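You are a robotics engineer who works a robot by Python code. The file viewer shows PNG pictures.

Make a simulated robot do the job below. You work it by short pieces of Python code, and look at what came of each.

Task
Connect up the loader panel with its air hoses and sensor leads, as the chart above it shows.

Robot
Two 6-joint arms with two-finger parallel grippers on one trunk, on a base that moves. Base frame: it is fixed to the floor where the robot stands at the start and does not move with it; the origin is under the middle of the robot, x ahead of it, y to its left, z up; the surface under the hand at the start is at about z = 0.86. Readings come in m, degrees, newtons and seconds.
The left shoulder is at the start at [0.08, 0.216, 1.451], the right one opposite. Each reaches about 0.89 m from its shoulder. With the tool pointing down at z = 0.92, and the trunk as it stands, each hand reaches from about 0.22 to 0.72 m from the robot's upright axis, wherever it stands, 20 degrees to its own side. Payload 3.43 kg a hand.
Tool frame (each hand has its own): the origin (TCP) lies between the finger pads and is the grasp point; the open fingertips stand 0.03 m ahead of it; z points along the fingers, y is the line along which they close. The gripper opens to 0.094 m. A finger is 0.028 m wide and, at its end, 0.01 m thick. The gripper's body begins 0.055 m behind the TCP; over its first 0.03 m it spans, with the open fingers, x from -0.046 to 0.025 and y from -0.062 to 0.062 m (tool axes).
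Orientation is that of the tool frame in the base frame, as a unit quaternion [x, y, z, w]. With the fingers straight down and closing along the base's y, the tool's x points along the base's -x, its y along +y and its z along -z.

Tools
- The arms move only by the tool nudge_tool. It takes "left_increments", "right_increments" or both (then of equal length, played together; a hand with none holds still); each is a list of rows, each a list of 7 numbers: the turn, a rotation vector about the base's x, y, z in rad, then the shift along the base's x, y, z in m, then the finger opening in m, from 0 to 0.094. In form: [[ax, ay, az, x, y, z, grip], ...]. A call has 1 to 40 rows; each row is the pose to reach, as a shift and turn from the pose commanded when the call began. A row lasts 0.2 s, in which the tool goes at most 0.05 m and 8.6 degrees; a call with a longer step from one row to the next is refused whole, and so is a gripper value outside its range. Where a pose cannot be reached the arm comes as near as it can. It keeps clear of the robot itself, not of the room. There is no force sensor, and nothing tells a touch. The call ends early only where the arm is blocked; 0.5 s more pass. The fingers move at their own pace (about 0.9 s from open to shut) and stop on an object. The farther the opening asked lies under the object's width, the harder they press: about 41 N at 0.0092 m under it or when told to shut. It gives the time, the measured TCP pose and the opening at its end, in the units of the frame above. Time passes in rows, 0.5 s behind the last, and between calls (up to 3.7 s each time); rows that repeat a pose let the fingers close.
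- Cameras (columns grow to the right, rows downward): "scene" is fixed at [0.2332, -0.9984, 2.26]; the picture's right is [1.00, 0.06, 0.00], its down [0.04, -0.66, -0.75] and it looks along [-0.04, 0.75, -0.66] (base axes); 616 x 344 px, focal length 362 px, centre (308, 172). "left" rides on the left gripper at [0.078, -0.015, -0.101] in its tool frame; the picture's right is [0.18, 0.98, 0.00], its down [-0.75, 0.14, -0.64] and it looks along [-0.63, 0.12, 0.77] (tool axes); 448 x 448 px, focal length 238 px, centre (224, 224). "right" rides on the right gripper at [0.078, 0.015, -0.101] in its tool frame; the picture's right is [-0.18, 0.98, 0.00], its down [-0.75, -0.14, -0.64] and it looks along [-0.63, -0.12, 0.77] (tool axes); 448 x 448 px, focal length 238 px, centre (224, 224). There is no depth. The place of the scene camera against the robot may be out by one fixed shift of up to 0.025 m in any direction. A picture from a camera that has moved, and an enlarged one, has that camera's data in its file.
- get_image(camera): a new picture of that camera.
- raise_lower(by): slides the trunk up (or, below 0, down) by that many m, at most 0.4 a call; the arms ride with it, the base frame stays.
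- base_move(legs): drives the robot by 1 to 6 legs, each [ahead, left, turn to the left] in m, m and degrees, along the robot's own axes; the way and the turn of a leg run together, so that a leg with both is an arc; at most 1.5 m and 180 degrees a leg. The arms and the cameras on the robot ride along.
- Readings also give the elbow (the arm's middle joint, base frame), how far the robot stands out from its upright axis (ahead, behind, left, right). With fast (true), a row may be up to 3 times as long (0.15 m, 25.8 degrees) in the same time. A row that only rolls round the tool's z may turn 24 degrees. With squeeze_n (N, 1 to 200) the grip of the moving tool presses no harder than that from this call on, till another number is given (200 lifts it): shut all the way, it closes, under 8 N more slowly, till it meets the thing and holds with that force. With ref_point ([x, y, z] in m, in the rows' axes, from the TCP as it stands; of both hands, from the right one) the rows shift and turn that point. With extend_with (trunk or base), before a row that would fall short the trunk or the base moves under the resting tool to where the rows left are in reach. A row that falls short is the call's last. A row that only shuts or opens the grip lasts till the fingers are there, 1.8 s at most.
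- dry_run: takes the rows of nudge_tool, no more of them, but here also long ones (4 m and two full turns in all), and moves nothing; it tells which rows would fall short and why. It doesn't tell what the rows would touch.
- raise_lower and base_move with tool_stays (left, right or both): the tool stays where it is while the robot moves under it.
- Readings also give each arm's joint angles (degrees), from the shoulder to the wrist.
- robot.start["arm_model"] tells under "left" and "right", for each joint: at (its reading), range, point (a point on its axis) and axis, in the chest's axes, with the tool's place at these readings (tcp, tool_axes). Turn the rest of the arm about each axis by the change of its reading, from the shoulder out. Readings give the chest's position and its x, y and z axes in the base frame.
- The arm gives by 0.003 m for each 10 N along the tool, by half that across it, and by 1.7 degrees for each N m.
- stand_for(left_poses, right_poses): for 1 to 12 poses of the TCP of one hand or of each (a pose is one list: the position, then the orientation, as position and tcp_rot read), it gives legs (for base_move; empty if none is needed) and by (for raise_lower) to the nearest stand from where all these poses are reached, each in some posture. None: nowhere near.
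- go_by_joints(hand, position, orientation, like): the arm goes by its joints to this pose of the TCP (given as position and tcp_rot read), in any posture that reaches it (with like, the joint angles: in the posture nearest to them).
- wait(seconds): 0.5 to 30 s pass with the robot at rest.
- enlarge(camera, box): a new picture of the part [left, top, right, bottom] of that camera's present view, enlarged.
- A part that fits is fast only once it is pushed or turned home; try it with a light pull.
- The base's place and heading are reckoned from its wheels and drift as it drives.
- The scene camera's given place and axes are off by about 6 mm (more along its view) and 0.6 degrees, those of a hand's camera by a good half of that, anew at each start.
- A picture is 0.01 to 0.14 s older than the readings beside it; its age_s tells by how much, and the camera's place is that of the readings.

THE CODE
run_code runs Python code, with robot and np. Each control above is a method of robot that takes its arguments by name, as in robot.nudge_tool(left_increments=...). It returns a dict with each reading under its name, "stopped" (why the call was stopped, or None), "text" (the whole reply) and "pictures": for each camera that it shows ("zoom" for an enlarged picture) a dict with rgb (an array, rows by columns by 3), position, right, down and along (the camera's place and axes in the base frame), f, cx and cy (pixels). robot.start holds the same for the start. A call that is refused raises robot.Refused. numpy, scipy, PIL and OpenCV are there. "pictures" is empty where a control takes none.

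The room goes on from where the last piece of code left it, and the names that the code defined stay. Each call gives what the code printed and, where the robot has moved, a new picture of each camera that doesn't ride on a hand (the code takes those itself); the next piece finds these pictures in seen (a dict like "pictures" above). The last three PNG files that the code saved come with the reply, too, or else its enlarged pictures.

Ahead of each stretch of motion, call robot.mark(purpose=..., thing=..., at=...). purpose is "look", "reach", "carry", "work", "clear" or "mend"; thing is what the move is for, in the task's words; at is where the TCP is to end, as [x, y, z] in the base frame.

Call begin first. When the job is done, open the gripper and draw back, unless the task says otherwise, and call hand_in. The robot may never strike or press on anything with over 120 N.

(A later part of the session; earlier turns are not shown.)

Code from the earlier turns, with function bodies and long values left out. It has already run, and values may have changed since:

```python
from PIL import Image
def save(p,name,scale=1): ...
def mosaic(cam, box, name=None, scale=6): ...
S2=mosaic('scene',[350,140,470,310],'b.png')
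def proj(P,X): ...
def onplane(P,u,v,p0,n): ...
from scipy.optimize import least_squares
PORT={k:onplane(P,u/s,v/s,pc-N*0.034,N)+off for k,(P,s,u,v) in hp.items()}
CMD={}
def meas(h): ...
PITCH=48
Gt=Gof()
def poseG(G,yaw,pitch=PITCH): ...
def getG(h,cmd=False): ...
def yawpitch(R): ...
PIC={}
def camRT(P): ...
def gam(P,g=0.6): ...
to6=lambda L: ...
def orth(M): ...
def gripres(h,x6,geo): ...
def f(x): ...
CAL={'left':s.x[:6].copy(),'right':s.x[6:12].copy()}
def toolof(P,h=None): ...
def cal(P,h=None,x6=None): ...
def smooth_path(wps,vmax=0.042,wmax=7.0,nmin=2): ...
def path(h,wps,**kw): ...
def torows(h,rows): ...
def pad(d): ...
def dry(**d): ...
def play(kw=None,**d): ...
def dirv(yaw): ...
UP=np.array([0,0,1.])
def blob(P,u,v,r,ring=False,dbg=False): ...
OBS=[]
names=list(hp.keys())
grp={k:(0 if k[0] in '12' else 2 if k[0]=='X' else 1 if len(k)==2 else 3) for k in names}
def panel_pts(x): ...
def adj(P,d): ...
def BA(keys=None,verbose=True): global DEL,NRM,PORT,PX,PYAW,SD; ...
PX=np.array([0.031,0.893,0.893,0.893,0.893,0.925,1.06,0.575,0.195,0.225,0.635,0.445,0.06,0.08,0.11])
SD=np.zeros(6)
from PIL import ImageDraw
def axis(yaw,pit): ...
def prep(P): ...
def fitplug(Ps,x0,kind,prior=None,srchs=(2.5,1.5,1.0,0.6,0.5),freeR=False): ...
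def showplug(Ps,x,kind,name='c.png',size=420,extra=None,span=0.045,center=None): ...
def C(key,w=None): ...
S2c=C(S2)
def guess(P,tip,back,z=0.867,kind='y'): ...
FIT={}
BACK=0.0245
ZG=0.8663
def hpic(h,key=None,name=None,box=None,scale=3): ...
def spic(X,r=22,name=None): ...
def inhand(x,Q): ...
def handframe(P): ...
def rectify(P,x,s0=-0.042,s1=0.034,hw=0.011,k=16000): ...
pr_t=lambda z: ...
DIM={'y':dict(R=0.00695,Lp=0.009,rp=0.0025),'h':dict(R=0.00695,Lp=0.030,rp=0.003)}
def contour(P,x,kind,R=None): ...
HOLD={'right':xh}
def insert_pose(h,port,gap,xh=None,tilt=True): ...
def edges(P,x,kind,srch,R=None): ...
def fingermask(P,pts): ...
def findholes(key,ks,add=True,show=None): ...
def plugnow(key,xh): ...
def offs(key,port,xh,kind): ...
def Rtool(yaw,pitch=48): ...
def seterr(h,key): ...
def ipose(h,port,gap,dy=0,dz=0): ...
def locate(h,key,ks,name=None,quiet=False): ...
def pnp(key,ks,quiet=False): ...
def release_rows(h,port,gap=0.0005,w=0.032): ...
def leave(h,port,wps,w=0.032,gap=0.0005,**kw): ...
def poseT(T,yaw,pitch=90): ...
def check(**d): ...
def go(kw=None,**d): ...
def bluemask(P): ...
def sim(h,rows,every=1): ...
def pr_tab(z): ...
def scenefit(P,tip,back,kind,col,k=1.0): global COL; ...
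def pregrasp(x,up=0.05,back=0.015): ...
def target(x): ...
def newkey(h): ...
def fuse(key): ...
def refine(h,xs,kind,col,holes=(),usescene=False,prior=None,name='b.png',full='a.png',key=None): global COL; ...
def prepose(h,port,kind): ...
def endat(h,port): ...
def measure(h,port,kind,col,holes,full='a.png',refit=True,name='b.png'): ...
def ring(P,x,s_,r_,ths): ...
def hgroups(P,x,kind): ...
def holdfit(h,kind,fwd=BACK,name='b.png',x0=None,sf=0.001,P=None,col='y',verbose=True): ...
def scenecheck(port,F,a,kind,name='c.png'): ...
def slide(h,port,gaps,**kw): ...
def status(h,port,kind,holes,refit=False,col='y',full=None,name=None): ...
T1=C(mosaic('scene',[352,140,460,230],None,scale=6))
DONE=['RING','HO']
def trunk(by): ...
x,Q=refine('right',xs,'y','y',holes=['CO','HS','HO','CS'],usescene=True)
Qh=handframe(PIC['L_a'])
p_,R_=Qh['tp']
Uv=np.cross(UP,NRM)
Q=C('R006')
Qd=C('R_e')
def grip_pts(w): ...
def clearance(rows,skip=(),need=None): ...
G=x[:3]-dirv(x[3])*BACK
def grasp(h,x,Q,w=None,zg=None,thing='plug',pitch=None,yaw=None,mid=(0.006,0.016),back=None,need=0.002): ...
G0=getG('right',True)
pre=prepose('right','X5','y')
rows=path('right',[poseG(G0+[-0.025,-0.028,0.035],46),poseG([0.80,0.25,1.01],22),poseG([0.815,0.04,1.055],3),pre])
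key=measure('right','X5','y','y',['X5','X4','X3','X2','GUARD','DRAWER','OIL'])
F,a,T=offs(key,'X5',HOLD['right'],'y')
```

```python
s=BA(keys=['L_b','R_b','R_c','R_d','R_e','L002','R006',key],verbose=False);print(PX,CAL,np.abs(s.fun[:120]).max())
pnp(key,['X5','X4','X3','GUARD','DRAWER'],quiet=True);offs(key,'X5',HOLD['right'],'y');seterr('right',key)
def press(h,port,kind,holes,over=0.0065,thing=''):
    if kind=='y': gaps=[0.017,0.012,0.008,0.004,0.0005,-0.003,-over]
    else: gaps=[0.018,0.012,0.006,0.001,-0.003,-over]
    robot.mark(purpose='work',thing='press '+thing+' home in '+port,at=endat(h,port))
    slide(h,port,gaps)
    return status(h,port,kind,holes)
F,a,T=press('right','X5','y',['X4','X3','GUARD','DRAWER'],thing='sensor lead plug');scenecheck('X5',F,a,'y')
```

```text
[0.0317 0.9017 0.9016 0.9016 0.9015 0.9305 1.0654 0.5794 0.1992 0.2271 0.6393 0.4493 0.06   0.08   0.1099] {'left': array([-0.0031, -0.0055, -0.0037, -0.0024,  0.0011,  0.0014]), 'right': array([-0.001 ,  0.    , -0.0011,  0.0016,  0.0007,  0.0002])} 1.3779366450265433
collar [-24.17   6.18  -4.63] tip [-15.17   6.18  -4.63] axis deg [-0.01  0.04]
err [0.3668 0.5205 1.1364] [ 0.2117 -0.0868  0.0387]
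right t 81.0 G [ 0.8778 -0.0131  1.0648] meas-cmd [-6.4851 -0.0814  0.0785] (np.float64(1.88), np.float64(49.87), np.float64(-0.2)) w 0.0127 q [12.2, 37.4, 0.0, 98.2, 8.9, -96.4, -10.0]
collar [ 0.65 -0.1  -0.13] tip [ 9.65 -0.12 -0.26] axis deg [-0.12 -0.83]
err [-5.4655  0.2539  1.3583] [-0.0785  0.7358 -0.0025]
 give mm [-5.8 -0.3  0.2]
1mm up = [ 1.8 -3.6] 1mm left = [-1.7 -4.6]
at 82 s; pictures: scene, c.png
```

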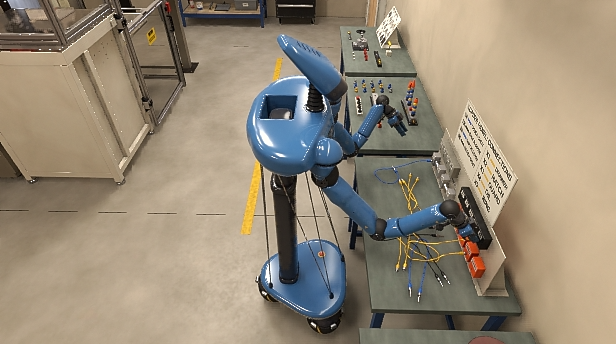

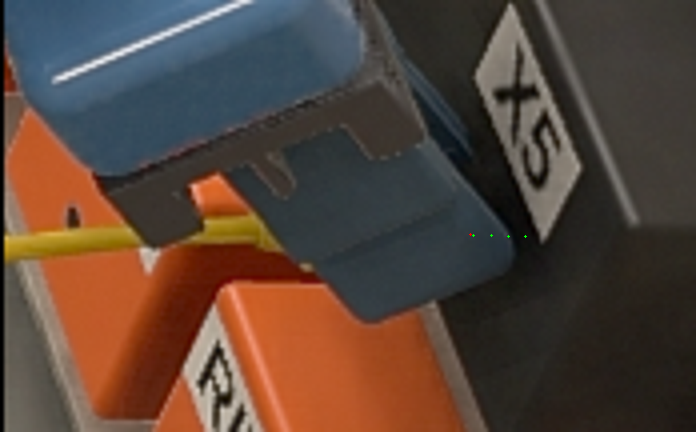

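```python
STOP={}
def pull(h,port,F,thing=''):
    st=-(F-PORT[port])@NRM;STOP[h]=st;g0=getG(h)
    robot.mark(purpose='work',thing='light pull on '+thing+' in '+port,at=endat(h,port))
    slide(h,port,[st-0.001,st+0.003]);mv=(getG(h)-g0)@NRM*1000;print('PULL moved mm',round(mv,2))
    if abs(mv)<0.7 and port not in DONE: DONE.append(port)
    return mv
def survey(box=(352,150,490,305),k=1.3,name='a.png'):
    global T1
    T1=C(mosaic('scene',list(box),None,scale=6));save(gam(T1,0.8),name,k);return T1
pull('right','X5',F,'sensor lead plug');survey();A=hpic('left',None,'b.png',scale=2)
```

```text
right t 82.2 G [ 0.8777 -0.013   1.0645] meas-cmd [ 2.2287  0.2975 -0.2904] (np.float64(1.8), np.float64(49.04), np.float64(-0.43)) w 0.0127 q [12.3, 36.4, 0.0, 99.8, 8.9, -95.9, -10.0]
PULL moved mm -0.13
at 83 s; pictures: scene, a.png, b.png
```

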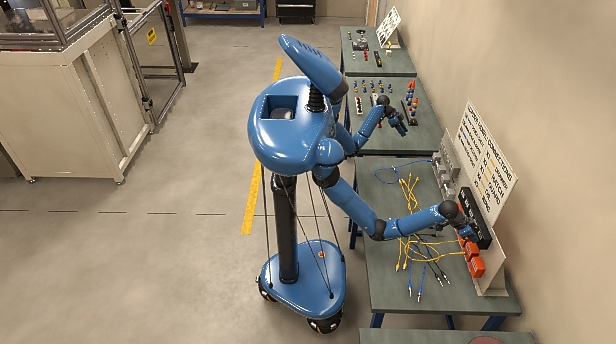

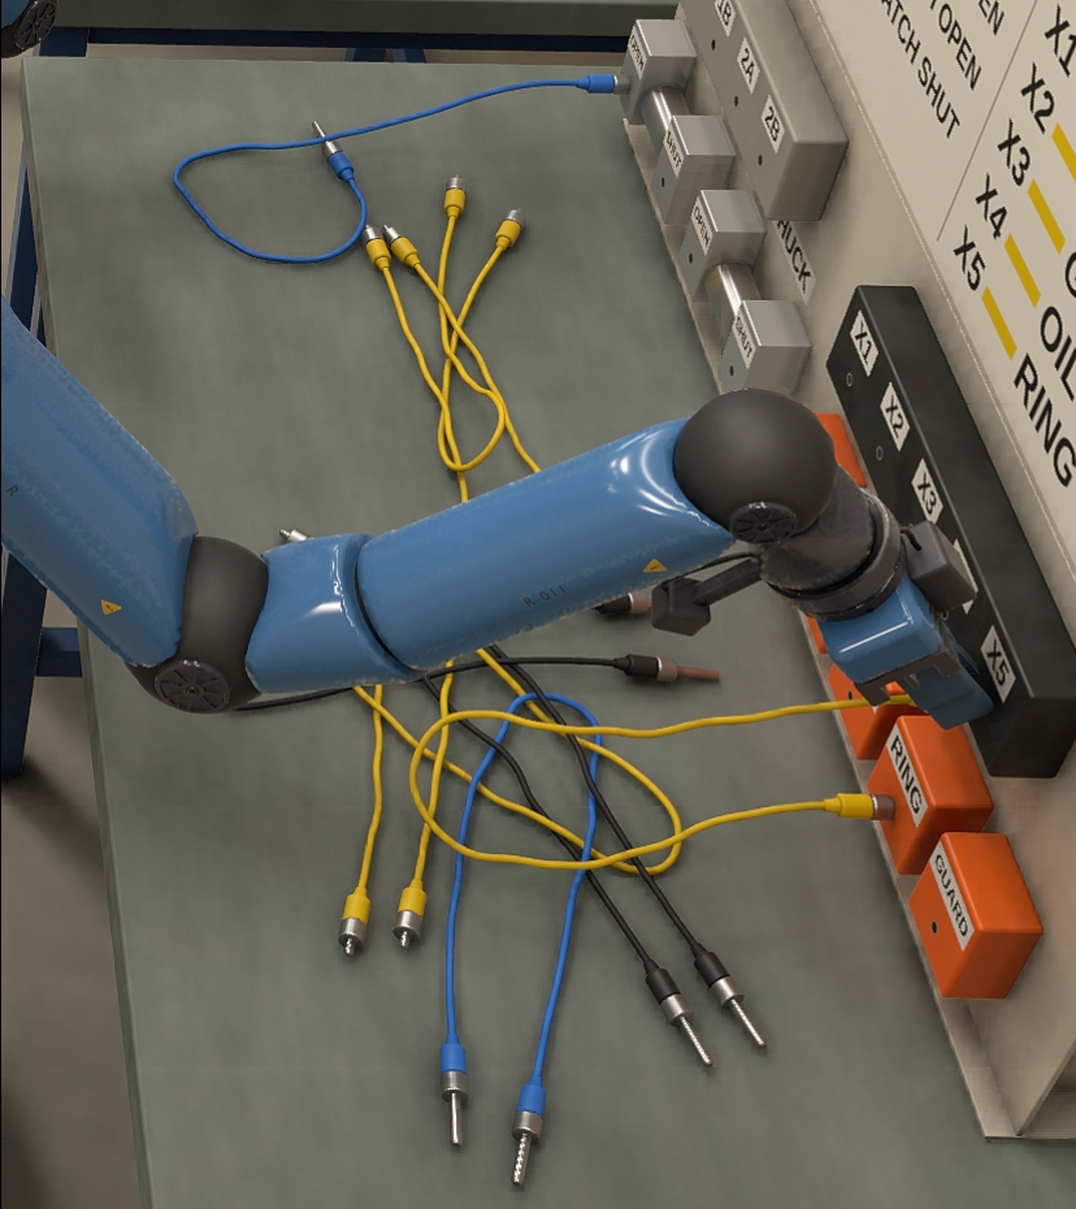

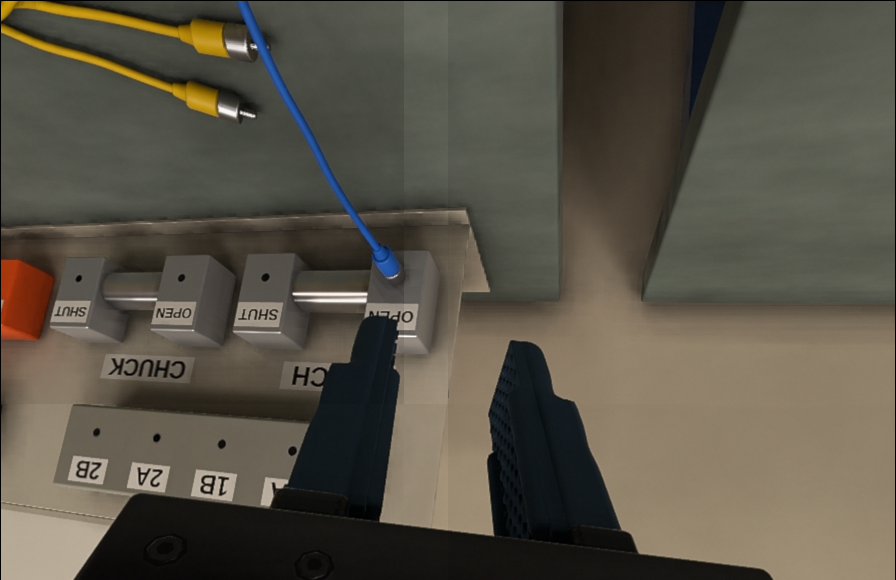

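```python
xs=scenefit(S2c,(540,522),(472,524),'h','k')
rowsR=leave('right','X5',[poseG([0.79,-0.06,1.13],0),poseG([0.65,-0.16,1.06],-5)],gap=STOP['right'])
rowsL=[(*CMD['left'],0.032)]*2+path('left',[(*poseG([0.72,0.45,1.03],-8),0.034),(*poseG(np.r_[xs[:2]-[0.05,-0.01],0.945],xs[3]),0.034),(*pregrasp(xs),0.034)])
clearance(rowsL,need=0.005)
robot.mark(purpose='reach',thing='black air hose plug',at=target(xs))
r=go(left=rowsL,right=rowsR)
x,Q=refine('left',xs,'h','k',holes=['HATCH','OIL','DRAWER','CS'],usescene=True)
```

```text
scene fit [0.8152 0.2168 0.8668 5.5861 0.    ] [ 0.8167  0.2175  0.8668  7.2648 -0.8542  0.0069]
clearance (0.0949, 'OILblk', 17, array([-0.014 , -0.027 ,  0.0295]))
Traceback (most recent call last):
  File "code52", line 7, in <module>
    r=go(left=rowsL,right=rowsR)
  File "code30", line 10, in go
    check(**d);return play(kw,**d)
    ~~~~~^^^^^
  File "code30", line 8, in check
    if 'every row is in reach' not in t: raise RuntimeError(t)
                                         ^^^^^^^^^^^^^^^^^^^^^
RuntimeError: right hand would fall short: row 8, 9 (row 8: joint 5 at its end (1 is at the shoulder); short by 0.037 m and 1.0 degrees; another posture of the arm reaches the last pose; with extend_with the robot looks for a place from which the rows are in reach)
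at 83 s; pictures: scene
```

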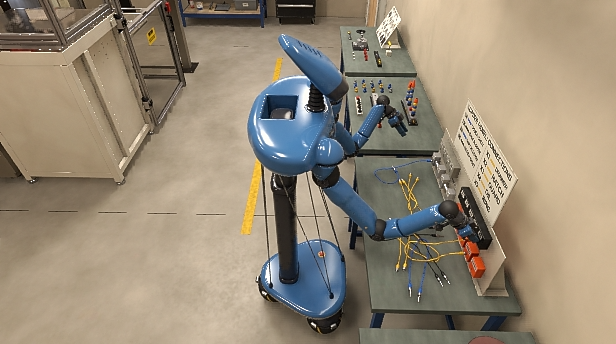

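```python
rowsR=leave('right','X5',[poseG([0.78,-0.06,1.11],-6,40),poseG([0.64,-0.18,1.04],-18,36)],gap=STOP['right'])
r=go(left=rowsL,right=rowsR)
x,Q=refine('left',xs,'h','k',holes=['HATCH','OIL','DRAWER','CS'],usescene=True)
```

```text
left t 87.7 G [0.7781 0.2132 0.9188] meas-cmd [0.5736 0.6917 2.5238] (np.float64(7.11), np.float64(48.08), np.float64(-0.02)) w 0.0334 q [-40.6, 26.4, 0.0, 87.1, -29.7, -83.3, 43.0]
right t 87.7 G [ 0.6404 -0.1789  1.0394] meas-cmd [ 0.3934  1.0718 -0.552 ] (np.float64(-18.06), np.float64(36.2), np.float64(0.0)) w 0.0324 q [44.4, 6.7, 0.0, 135.5, 21.0, -91.4, -15.8]
  HATCH [704.3 676.7] size [6.6 6.5] ok
  OIL [483.3 651.7] size [2.9 4.2] REJECT
  DRAWER [218. 599.] size [6.5 6.7] ok
  CS [974.6 719.9] size [7.1 7. ] ok
 del [ 0.5 -0.6  0.1  0.1 -0.9  1.1] res 1.18
L009 fit [ 0.8202  0.2176  0.866   9.5603 -1.2842  0.0069] moved [ 3.5  0.1 -0.8]
at 88 s; pictures: scene, a.png, b.png
```

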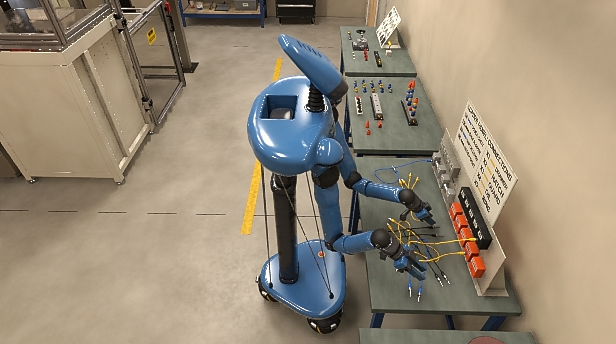

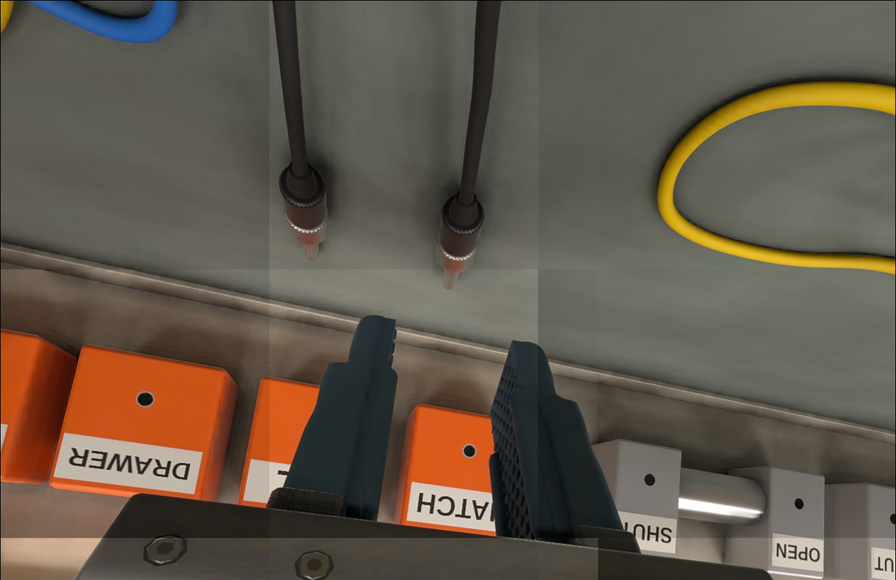

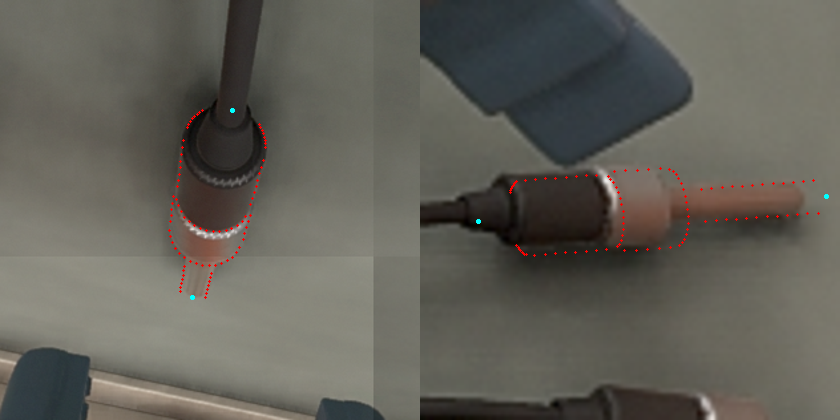

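```python
Sx=spic(xs[:3],r=12);COL='k'
x0=np.r_[0.816,0.2172,0.868,8,0]
xj=fitplug([Q,Sx],x0,'h',prior=lambda z:np.array([(z[4]-0.3)/1.0]),srchs=(2,1.5,1,0.6));print(xj)
showplug([Q,Sx],xj,'h','b.png',span=0.04)
COL='y'
for k,Ps in [('Y5b',[C('R_b'),C('L_b'),C(S2)]),('Y5a',[C('R_b'),C('L_b'),C(S2)]),('Y4a',[C('L_b'),C(S2)])]:
    print(k,fitplug(Ps,FIT[k][:5],'y'))
```

```text
[ 0.8163  0.2169  0.8677 10.0741 -3.7738  0.0069]
Y5b [  0.7548   0.3795   0.8671 -24.7132  -0.975    0.007 ]
Y5a [  0.7689   0.4184   0.867  -21.3674   0.0131   0.0069]
Y4a [ 0.7775  0.6267  0.8664 24.4999 -2.2436  0.0069]
at 88 s; pictures: b.png
```

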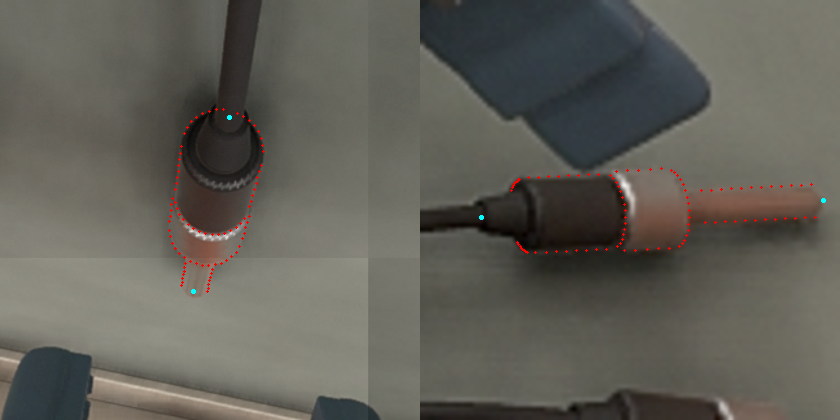

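```python
xj[3]=8.5;xj[4]=-2
ZG=0.8668;ZP=0.8675
r=grasp('left',xj,Q,thing='black air hose plug',back=0.025)
HOLD['left'],_=holdfit('left','h',col='k',fwd=0.025)
```

```text
clearance (0.0861, 'OILblk', 2, array([-0.014 , -0.027 ,  0.0295]))
left t 89.5 G [0.794  0.2144 0.8665] meas-cmd [2.5067 0.7422 1.5984] (np.float64(8.49), np.float64(48.18), np.float64(0.07)) w 0.013 q [-39.5, 26.9, 0.0, 76.9, -30.8, -75.1, 48.2]
in hand [25.55  0.13 -0.16] [ 0.07 -3.55] score 7.3 of 15
at 90 s; pictures: scene, b.png
```

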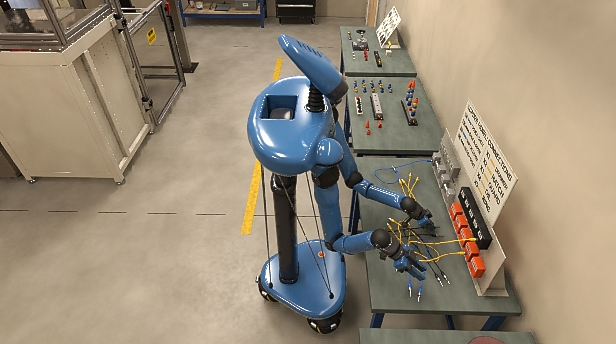

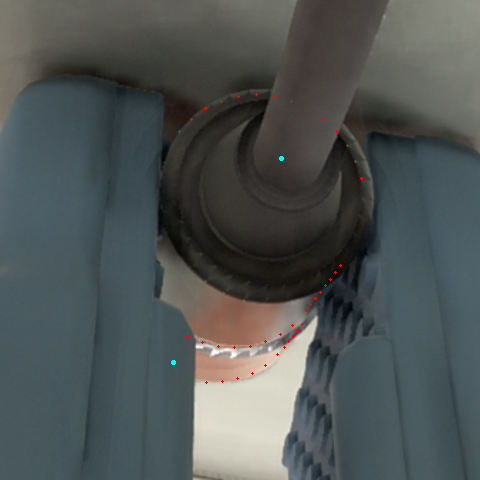

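```python
G0=getG('left',True)
rows=path('left',[poseG(G0+[-0.004,0.005,0.05],8),poseG([0.76,0.36,1.05],4,40),poseG([0.76,0.52,1.13],0,32)],vmax=0.032)
robot.mark(purpose='carry',thing='black air hose plug to HATCH SHUT',at=endat('left','HS'))
r=go(left=rows);survey((352,120,490,305),1.2)
```

```text
left t 93.0 G [0.7642 0.5224 1.1313] meas-cmd [4.1925 2.3925 1.349 ] (np.float64(-0.1), np.float64(32.1), np.float64(0.06)) w 0.0129 q [0.3, 20.5, 0.0, 136.0, 0.5, -98.7, -0.3]
at 94 s; pictures: scene, a.png
```

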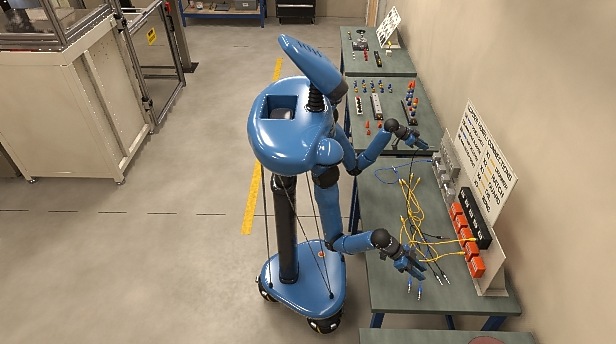

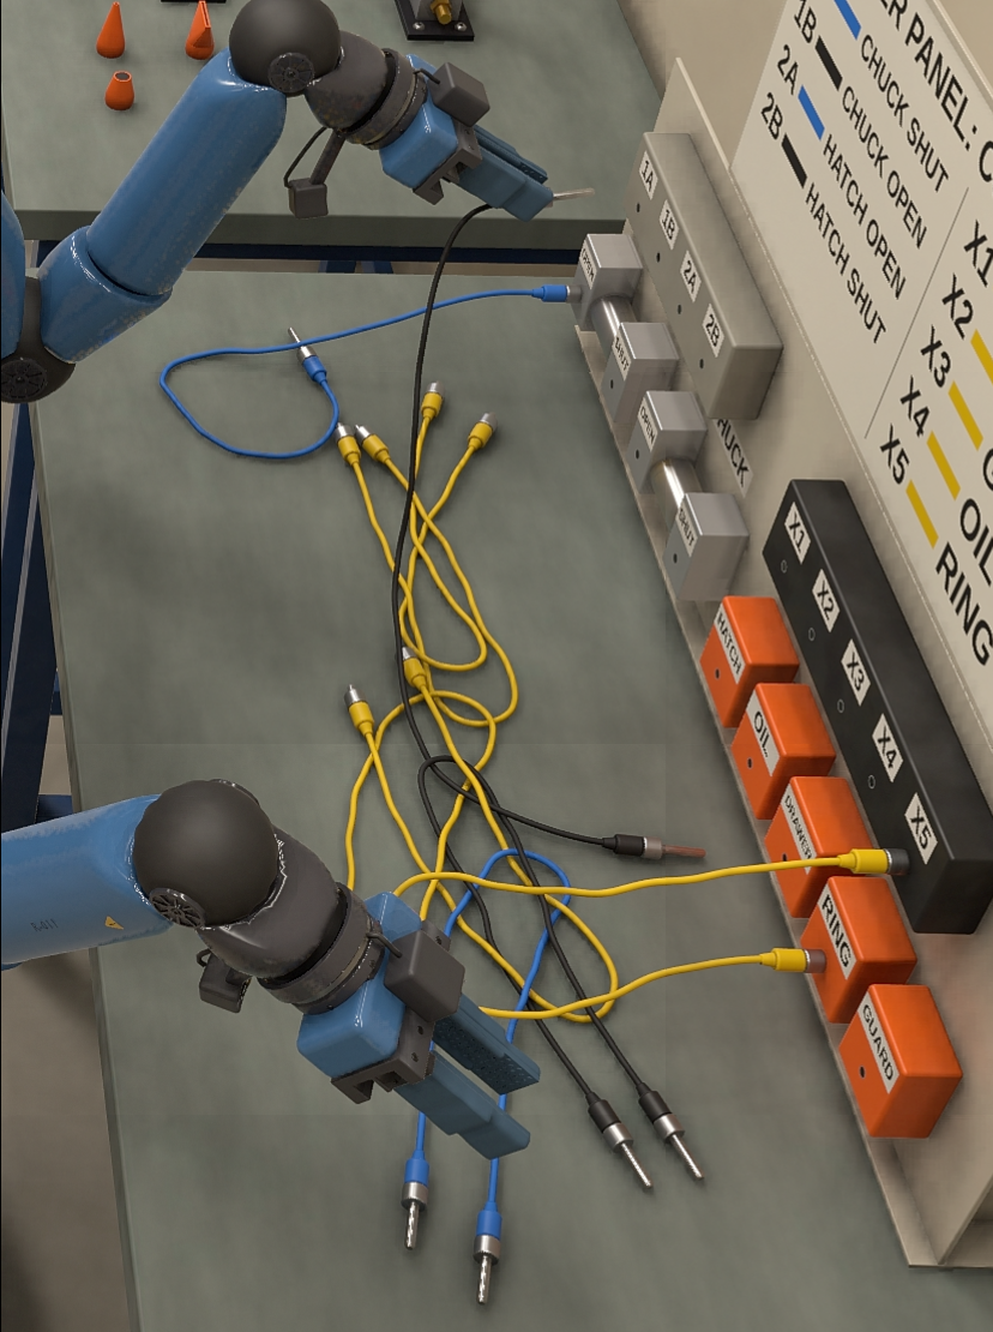

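```python
T2=C(mosaic('scene',[394,205,436,246],None,scale=6));save(gam(T2,0.6),'a.png',4)
```

```text
at 94 s; pictures: a.png
```

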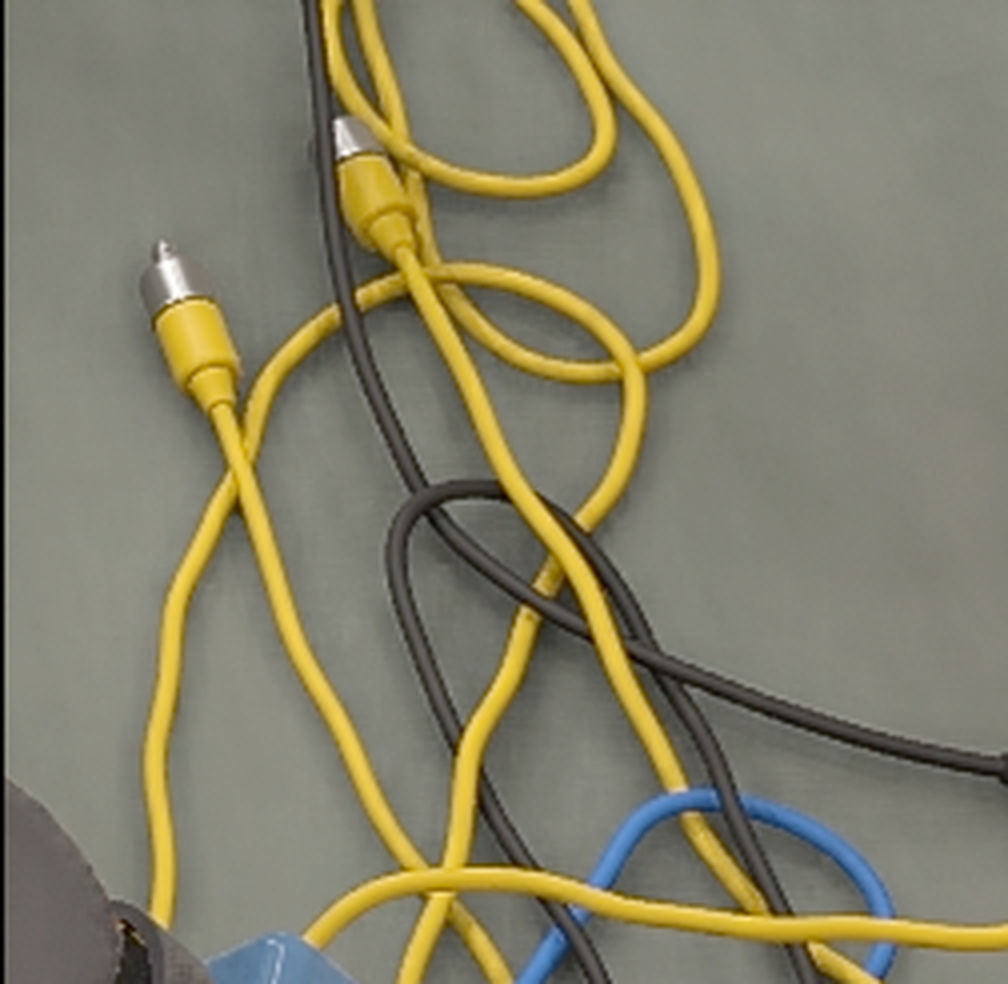

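```python
pre=prepose('left','HS','h')
rows=path('left',[poseG([0.785,0.545,0.98],1,42),pre])
clearance(rows,need=0.005)
r=go(left=rows)
key=measure('left','HS','h','k',['HS','CO','CS','HATCH'])
F,a,T=offs(key,'HS',HOLD['left'],'h');scenecheck('HS',F,a,'h')
```

```text
clearance (0.052, 'HSblk', 6, array([-0.014 ,  0.0165,  0.0295]))
left t 95.5 G [0.8159 0.5478 0.926 ] meas-cmd [ 2.8919 -1.5168  1.8728] (np.float64(1.55), np.float64(44.61), np.float64(-0.15)) w 0.0129 q [3.5, 12.5, 0.0, 107.8, 1.7, -74.9, -1.7]
  HS [668.7 605.2] size [6.5 6.6] ok
  CO [385.1 560.1] size [7.  7.3] ok
 del [ 0.2 -0.5 -0.2 -0.8 -0.2  1.2] res 0.48
in hand [25.07  0.21  0.84] [ 0.25 -1.43] score 10.1 of 15
collar [-44.3   -7.13  -1.7 ] tip [-14.32  -7.11  -0.64] axis deg [0.04 2.03]
err [ 2.272  -1.0717  2.3669] [-0.2901  0.0801 -0.1863]
collar [-44.3   -7.13  -1.7 ] tip [-14.32  -7.11  -0.64] axis deg [0.04 2.03]
1mm up = [ 1.  -3.2] 1mm left = [-0.9 -2.8]
at 95 s; pictures: scene, b.png, a.png, c.png
```

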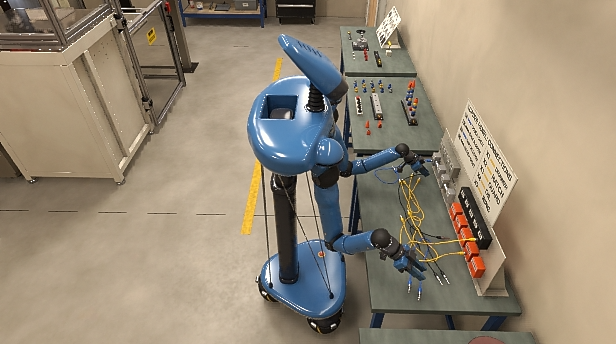

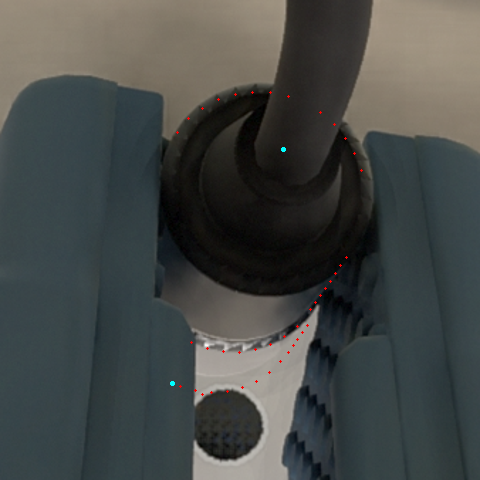

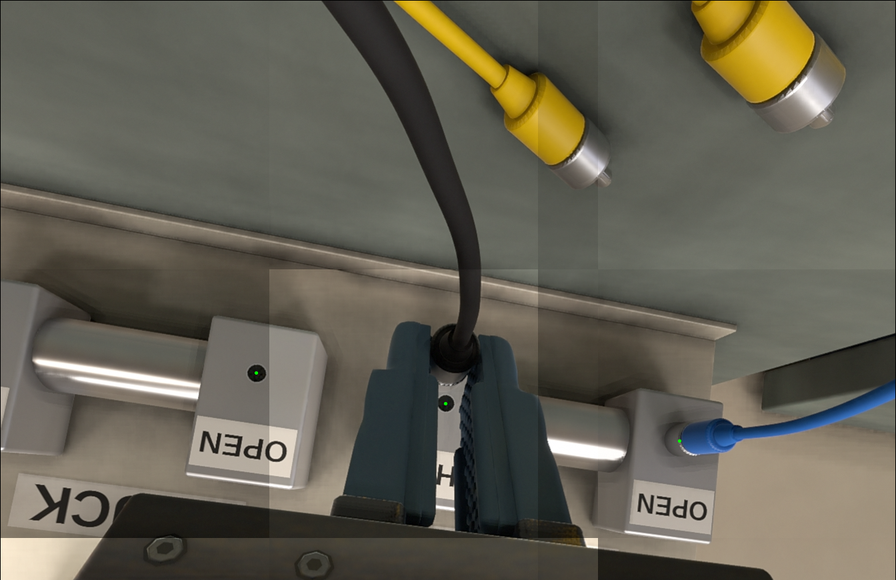

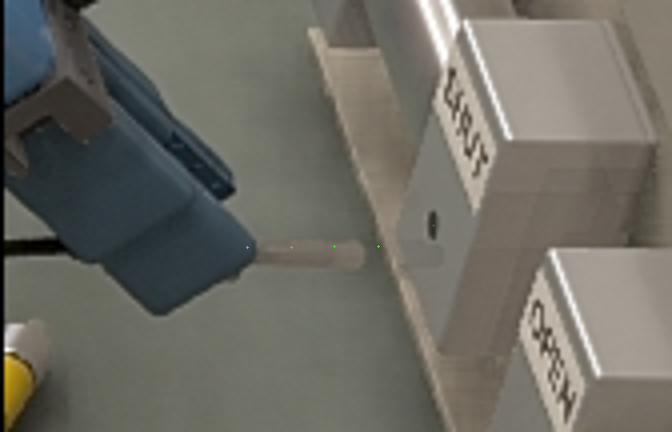

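```python
def dispmap(h):
    P=PIC['R_d' if h=='right' else 'L002'];Q=handframe(P);Q=dict(Q);k6=6/3
    Q['f']=P['f']*2;Q['cx']=(224-187)*6;Q['cy']=(224-147)*6
    Cc=np.array([0.005,0,0.002]);c=proj(Q,Cc);mm=Q['f']/((Cc-Q['position'])@Q['along']);r=int(0.017*mm);k=480/(2*r);u0,v0=int(c[0])-r,int(c[1])-r
    Q['f']*=k;Q['cx']=(Q['cx']-u0)*k;Q['cy']=(Q['cy']-v0)*k;return Q
SC={}
def scenecheck(port,F,a,kind,name='c.png'):
    Sx=spic(PORT[port]-NRM*0.02,r=9);c=proj(Sx,PORT[port])
    k=4;im=Image.fromarray(gam(Sx,0.7)['rgb']);im=im.resize((im.width*k,im.height*k),Image.BICUBIC);d=ImageDraw.Draw(im)
    o=[o for o in OBS if o[0][0]=='S' and o[1]==port][0];P0=adj(PIC[o[0]],SD);sh=np.array(o[2:4])-proj(P0,PORT[port])
    SC['P']=Sx;SC['sh']=sh
    for s_ in np.linspace(0,DIM[kind]['Lp'],4):
        u,v=(proj(Sx,F+a*s_)+sh)*k;d.ellipse([u-1,v-1,u+1,v+1],fill=(0,255,0))
    print('tip drawn at',round(u),round(v))
    u,v=(c+sh)*k;d.ellipse([u-1,v-1,u+1,v+1],fill=(255,0,0))
    im.save(name)
def manual_hold(h,kind,key,rear=None,front=None,tip=None,fwd=None,sf=0.002):
    D=dispmap(h);x0=HOLD[h][:5].copy();fwd=fwd or x0[0]
    def f(z):
        r=[(z[0]-fwd)/sf,(z[1]-np.radians(z[3])*0.024)/0.0005,z[3]/0.4,z[4]/6]
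        if rear is not None: r+=list((proj(D,z[:3]-axis(z[3],z[4])*0.0291)-rear)/2)
        if front is not None: r.append((proj(D,ring(D,z,-0.0005,0.00732,np.linspace(-40,40,41))[0])[:,1].max()-front)/2.5)
        if tip is not None:
            F,a=plugnow(key,z);r+=list(((proj(SC['P'],F+a*(DIM[kind]['Lp']-0.0003))+SC['sh'])*4-tip)/[3,1.5])
        return np.array(r)
    s=least_squares(f,x0,x_scale=[1e-3,1e-3,1e-3,1,1]);print('in hand',(s.x[:3]*1000).round(2),s.x[3:].round(2),'res',s.fun.round(1));HOLD[h]=s.x;return s.x
manual_hold('left','h',key,rear=(268,190),front=375,tip=(365,255));F,a,T=offs(key,'HS',HOLD['left'],'h')
Image.new('RGB',(8,8)).save('z.png')
```

```text
Traceback (most recent call last):
  File "code59", line 28, in <module>
    manual_hold('left','h',key,rear=(268,190),front=375,tip=(365,255));F,a,T=offs(key,'HS',HOLD['left'],'h')
    ~~~~~~~~~~~^^^^^^^^^^^^^^^^^^^^^^^^^^^^^^^^^^^^^^^^^^^^^^^^^^^^^^^
  File "code59", line 27, in manual_hold
    s=least_squares(f,x0,x_scale=[1e-3,1e-3,1e-3,1,1]);print('in hand',(s.x[:3]*1000).round(2),s.x[3:].round(2),'res',s.fun.round(1));HOLD[h]=s.x;return s.x
  File "code59", line 25, in f
    F,a=plugnow(key,z);r+=list(((proj(SC['P'],F+a*(DIM[kind]['Lp']-0.0003))+SC['sh'])*4-tip)/[3,1.5])
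                                      ~~^^^^^
KeyError: 'P'
at 95 s; pictures: none, as the robot has not moved
```

```python
scenecheck('HS',F,a,'h')
manual_hold('left','h',key,rear=(268,190),front=375,tip=(365,255));F,a,T=offs(key,'HS',HOLD['left'],'h');scenecheck('HS',F,a,'h')
```

```text
tip drawn at 378 246
in hand [23.06  0.19 -0.19] [ 0.   -4.29] res [-1.   0.4  0.  -0.7 -0.1 -0.   0.   0.3 -0. ]
collar [-46.25  -7.15  -2.85] tip [-16.25  -7.27  -3.29] axis deg [-0.22 -0.83]
tip drawn at 367 255
at 95 s; pictures: c.png
```

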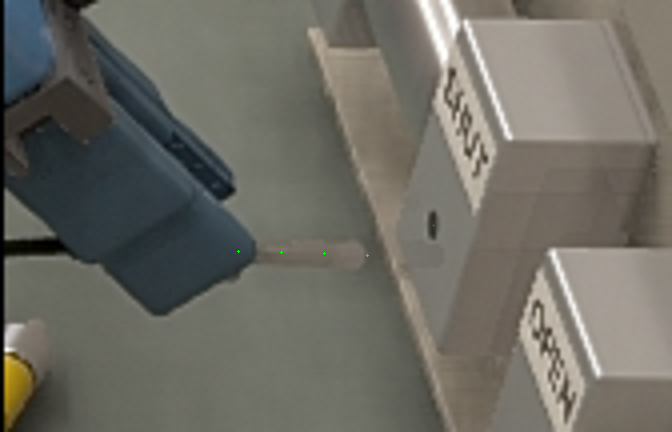

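```python
def hose_in(h,port,holes,thing):
    robot.mark(purpose='carry',thing=thing+' into '+port,at=endat(h,port))
    slide(h,port,[0.040,0.035,0.031,0.027,0.022])
    F,a,T=status(h,port,'h',holes)
    if (F-PORT[port])@NRM<-0.0245: scenecheck(port,F,a,'h');raise RuntimeError('pin did not enter')
    return press(h,port,'h',holes,thing=thing)
F,a,T=hose_in('left','HS',['CO','CS'],'black air hose plug');scenecheck('HS',F,a,'h')
```

```text
left t 96.9 G [0.8399 0.5569 0.9278] meas-cmd [ 2.7925 -0.2729  1.163 ] (np.float64(1.99), np.float64(44.05), np.float64(0.28)) w 0.0129 q [4.0, 16.0, 0.0, 103.1, 1.4, -73.1, -2.0]
collar [-21.14   0.12  -0.4 ] tip [ 8.86  0.31 -0.59] axis deg [ 0.36 -0.35]
err [ 3.1249 -1.0639  2.1035] [-0.1499  0.4373  0.17  ]
 give mm [ 0.9  0.  -0.3]
left t 98.4 G [0.8635 0.5574 0.9287] meas-cmd [-2.1118 -0.6802  2.0624] (np.float64(1.98), np.float64(44.56), np.float64(0.29)) w 0.0129 q [3.9, 19.8, 0.0, 97.5, 1.3, -72.1, -2.0]
collar [ 1.73 -0.13 -0.01] tip [31.72  0.02 -0.48] axis deg [ 0.28 -0.89]
err [-2.51   -1.4536  2.7152] [-0.0168  0.9831  0.0947]
 give mm [-4.8 -0.4  0.3]
tip drawn at 569 229
at 98 s; pictures: scene, c.png
```

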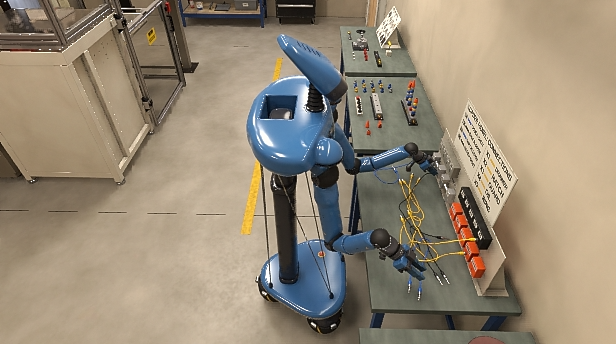

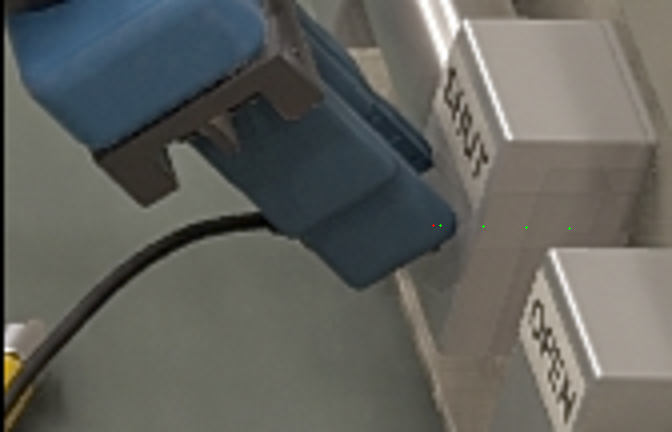

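```python
pull('left','HS',F,'black air hose plug');survey((372,160,490,305),1.5)
```

```text
left t 99.1 G [0.8635 0.5569 0.9284] meas-cmd [ 5.7195 -0.9296  1.784 ] (np.float64(1.99), np.float64(43.94), np.float64(0.28)) w 0.0129 q [3.9, 19.0, 0.0, 98.6, 1.3, -71.4, -2.0]
PULL moved mm 0.05
at 99 s; pictures: scene, a.png
```

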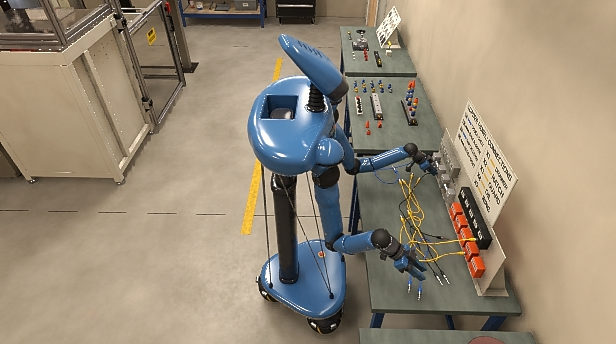

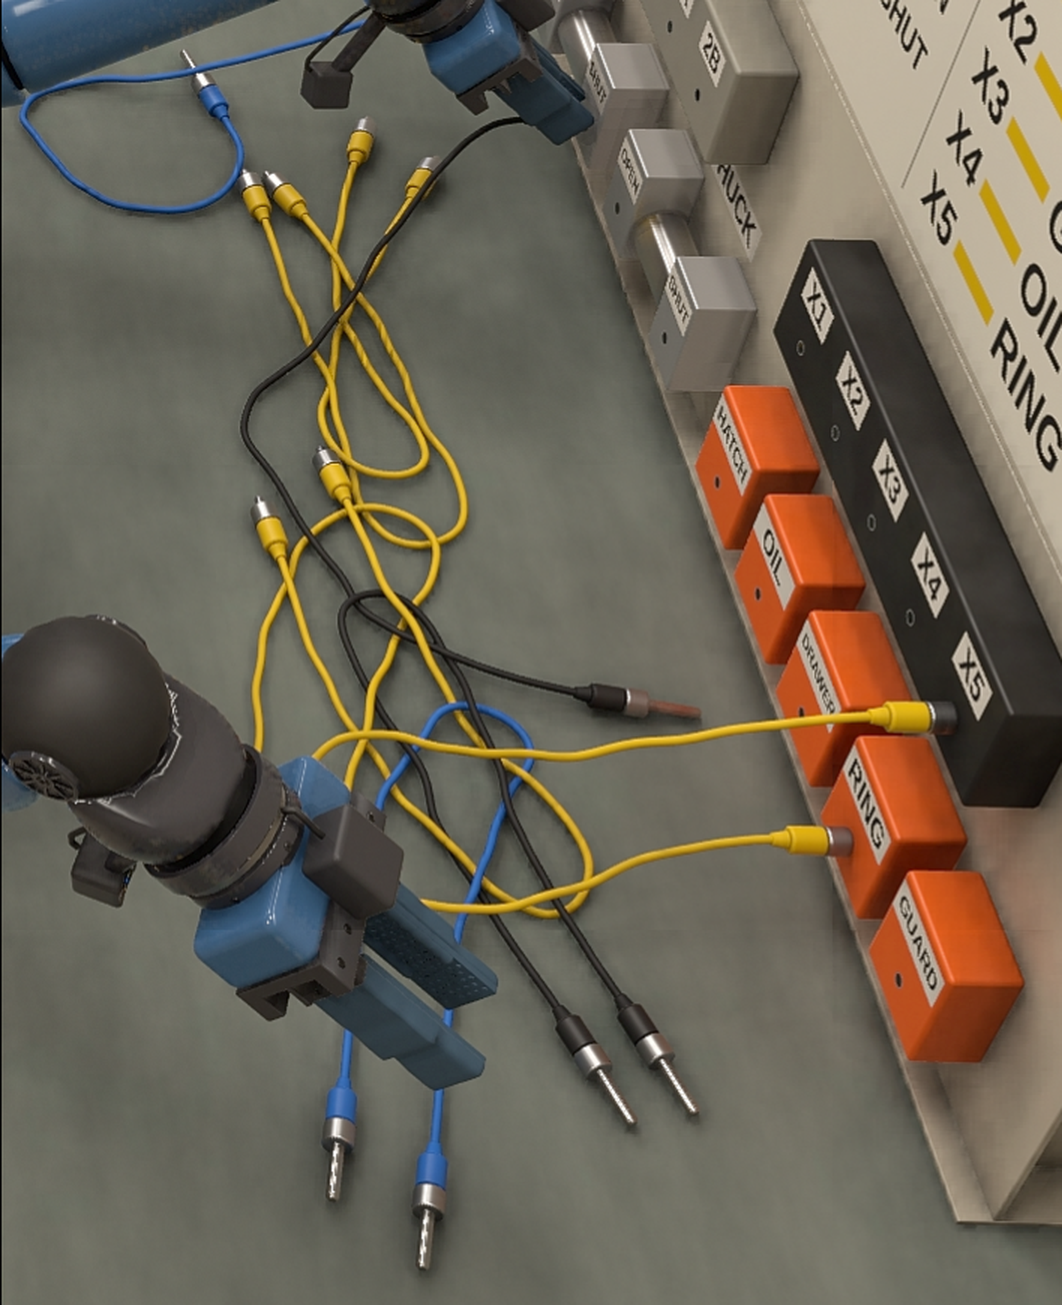

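```python
xs=scenefit(T1,(695,1112),(627,1007),'h','k',1.5)
rowsL=leave('left','HS',[poseG([0.77,0.64,1.02],-4,42),poseG([0.68,0.77,1.06],-15,36)],gap=STOP['left'])
pg=pregrasp(xs,up=0.055,back=0.01)
rowsR=path('right',[(*poseG([0.74,-0.10,1.03],-50,42),0.032),(*poseG(pg[0]+pg[1]@Gt+[0,0,0.03],xs[3],47),0.032),(*pg,0.032)])
sim('right',rowsR,3);clearance(rowsR,need=0.005)
robot.mark(purpose='reach',thing='black air hose plug',at=target(xs))
r=go(left=rowsL,right=rowsR)
x,Q=refine('right',xs,'h','k',usescene=True)
```

```text
scene fit [  0.805   -0.0731   0.8675 -70.7735   0.    ] [  0.8061  -0.0747   0.8675 -68.1495   0.3678   0.0069]
0 [ 40.   7.   0. 135.  15. -90. -12.] 0.0 elbow [0.31 0.04 0.96]
3 [ 17.  13.   0. 128. -18. -94.  15.] 0.0 elbow [0.37 0.05 0.97]
6 [  2.  23.   0. 106. -38. -99.  42.] 0.0 elbow [0.43 0.08 0.99]
9 [ -1.  24.   0.  91. -39. -96.  58.] 0.0 elbow [0.44 0.09 1.  ]
clearance (0.0432, 'X5', 7, array([-0.025,  0.056, -0.07 ]))
left t 102.1 G [0.6815 0.7699 1.0614] meas-cmd [ 1.5276 -0.1322  1.3645] (np.float64(-15.01), np.float64(36.13), np.float64(-0.11)) w 0.032 q [49.2, 20.2, 0.0, 119.9, 48.4, -103.2, -36.2]
right t 102.1 G [ 0.7931 -0.0407  0.9217] meas-cmd [-0.1681  1.9157 -0.1455] (np.float64(-68.2), np.float64(47.9), np.float64(-0.09)) w 0.0324 q [-0.9, 24.2, 0.0, 91.3, -39.1, -96.0, 57.9]
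tcp-cam [ 1.3 -0.3 -2. ]
R013 fit [  0.8065  -0.0759   0.8675 -62.909    0.1864   0.007 ] moved [ 0.4 -1.2 -0. ]
at 102 s; pictures: scene, a.png, b.png
```

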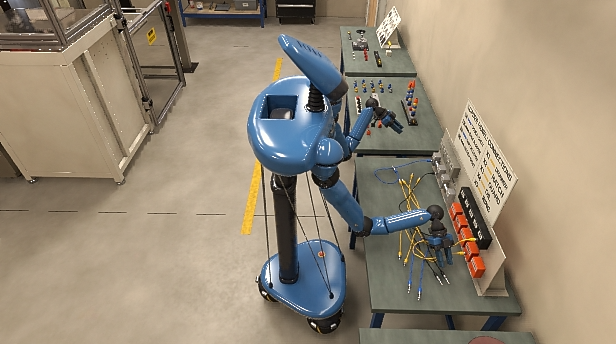

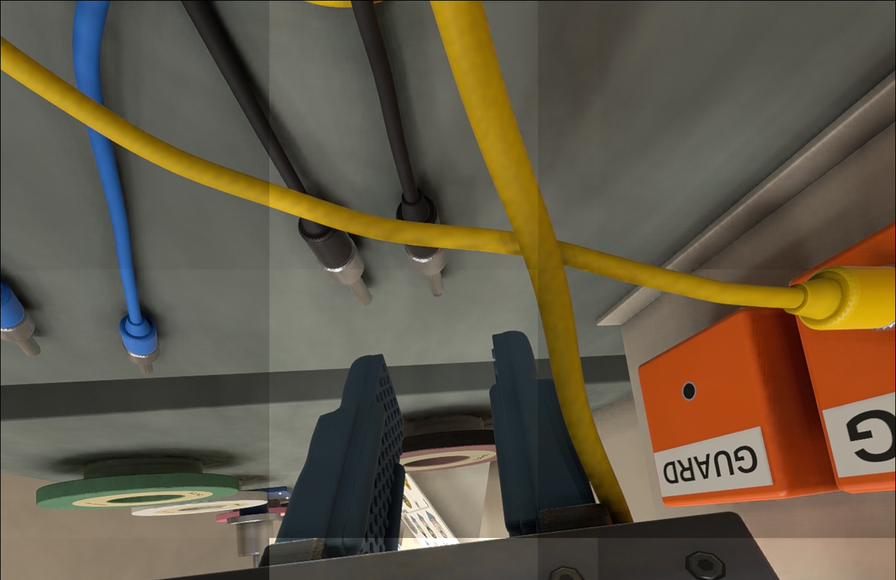

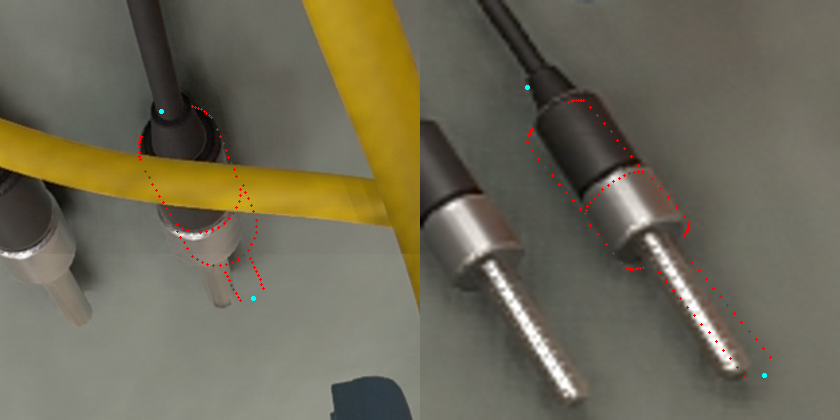

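```python
pnp('R013',['GUARD']);Q=C('R013');Sx=spic(xs[:3],r=12);COL='k'
best=None
x=fitplug([Q,Sx],np.r_[0.8055,-0.0745,0.8675,-70,0],'h',prior=lambda z:np.array([(z[2]-ZP)/0.001,(z[4]-0.3)/1.5]),srchs=(1.5,1.2,1,0.6));print(x)
showplug([Q,Sx],x,'h','b.png',span=0.04)
```

```text
GUARD [1033.6  586.7] size [6.7 6.6] ok
 del [ 0.2 -0.1  1.2  1.8  1.7 -0.2] res 0.35
[  0.805   -0.0753   0.8675 -69.7242  -1.3136   0.007 ]
at 102 s; pictures: b.png
```

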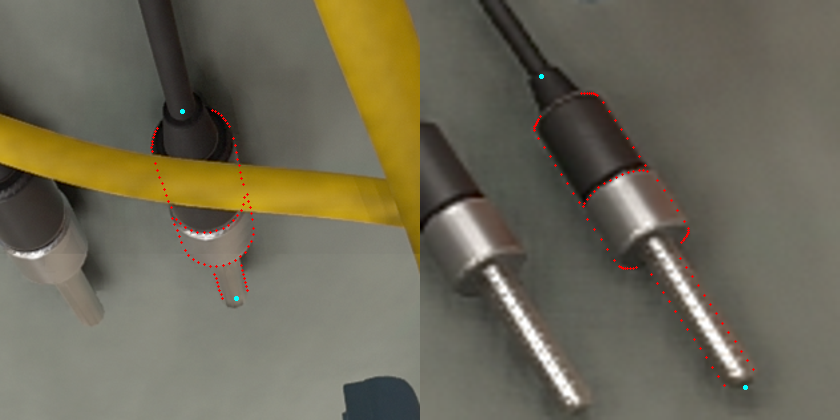

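```python
r=grasp('right',x,Q,w=0.026,thing='black air hose plug',back=0.025,mid=(0.003,0.018))
HOLD['right'],_=holdfit('right','h',col='k',fwd=0.025)
G0=getG('right',True)
rows=path('right',[poseG(G0+[-0.004,-0.004,0.07],-66),poseG([0.70,-0.10,1.02],-42,36),poseG([0.645,0.0,1.08],-5,20),poseG([0.67,0.24,1.15],25,14),poseG([0.75,0.44,1.15],14,24)],vmax=0.032)
sim('right',rows,3);check(right=rows)
```

```text
clearance (0.0344, 'RING', 2, array([-0.012,  0.056, -0.07 ]))
right t 103.9 G [ 0.7951 -0.0521  0.8663] meas-cmd [-0.8827  2.5755  0.628 ] (np.float64(-70.13), np.float64(47.86), np.float64(-0.06)) w 0.0124 q [0.4, 23.3, 0.0, 82.4, -38.9, -88.7, 64.6]
in hand [25.27 -0.13  0.24] [-0.03 -0.7 ] score 10.3 of 15
0 [  1.  23.   0.  85. -38. -90.  62.] 0.0 elbow [0.43 0.09 0.99]
3 [  3.  20.   0. 105. -36. -94.  43.] 0.0 elbow [0.41 0.08 0.98]
6 [ 11.   8.   0. 129. -26. -88.  22.] 0.0 elbow [0.33 0.07 0.96]
9 [ 18.  -4.   0. 144.  -5. -79.   5.] 0.0 elbow [0.27 0.08 0.95]
10 [ 20.  -7.   0. 147.   1. -76.   0.] 0.003 elbow [0.24 0.09 0.95]
11 [ 21. -10.   0. 147.  10. -69.  -6.] 0.016 elbow [0.23 0.1  0.95]
12 [ 23. -12.   0. 147.  19. -65. -13.] 0.024 elbow [0.21 0.1  0.95]
13 [ 21. -12.   0. 147.  25. -64. -17.] 0.031 elbow [0.21 0.1  0.95]
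14 [ 18. -11.   0. 147.  27. -64. -17.] 0.038 elbow [0.22 0.1  0.95]
15 [ 13. -10.   0. 147.  26. -64. -17.] 0.043 elbow [0.23 0.09 0.95]
16 [  8.  -8.   0. 147.  24. -64. -15.] 0.045 elbow [0.24 0.09 0.95]
17 [  2.  -6.   0. 147.  21. -66. -12.] 0.044 elbow [0.25 0.09 0.95]
18 [ -4.  -3.   0. 147.  18. -68. -10.] 0.04 elbow [0.27 0.09 0.95]
19 [ -9.  -1.   0. 147.  15. -70.  -8.] 0.033 elbow [0.29 0.09 0.95]
20 [-15.   2.   0. 147.  12. -72.  -6.] 0.021 elbow [0.3  0.1  0.95]
21 [-23.   5.   0. 147.  -0. -78.   0.] 0.008 elbow [0.32 0.12 0.95]
24 [-38.  17.   0. 135. -19. -83.  10.] 0.0 elbow [0.36 0.17 0.98]
27 [-45.  28.   0. 118. -28. -83.  17.] 0.0 elbow [0.4  0.23 1.01]
28 [-45.  29.   0. 115. -29. -83.  18.] 0.0 elbow [0.4  0.24 1.01]
Traceback (most recent call last):
  File "code65", line 6, in <module>
    sim('right',rows,3);check(right=rows)
                        ~~~~~^^^^^^^^^^^^
  File "code30", line 8, in check
    if 'every row is in reach' not in t: raise RuntimeError(t)
                                         ^^^^^^^^^^^^^^^^^^^^^
RuntimeError: right hand would fall short: row 11, 12, 13, 14, 15, 16, 17, 18, 19, 20, 21, 22, 23, 24, 25, 26, 27, 28 (row 11: joint 3 at its end (1 is at the shoulder); short by 0.006 m and 2.0 degrees; another posture of the arm reaches the last pose; with extend_with the robot looks for a place from which the rows are in reach)
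at 104 s; pictures: scene, b.png
```

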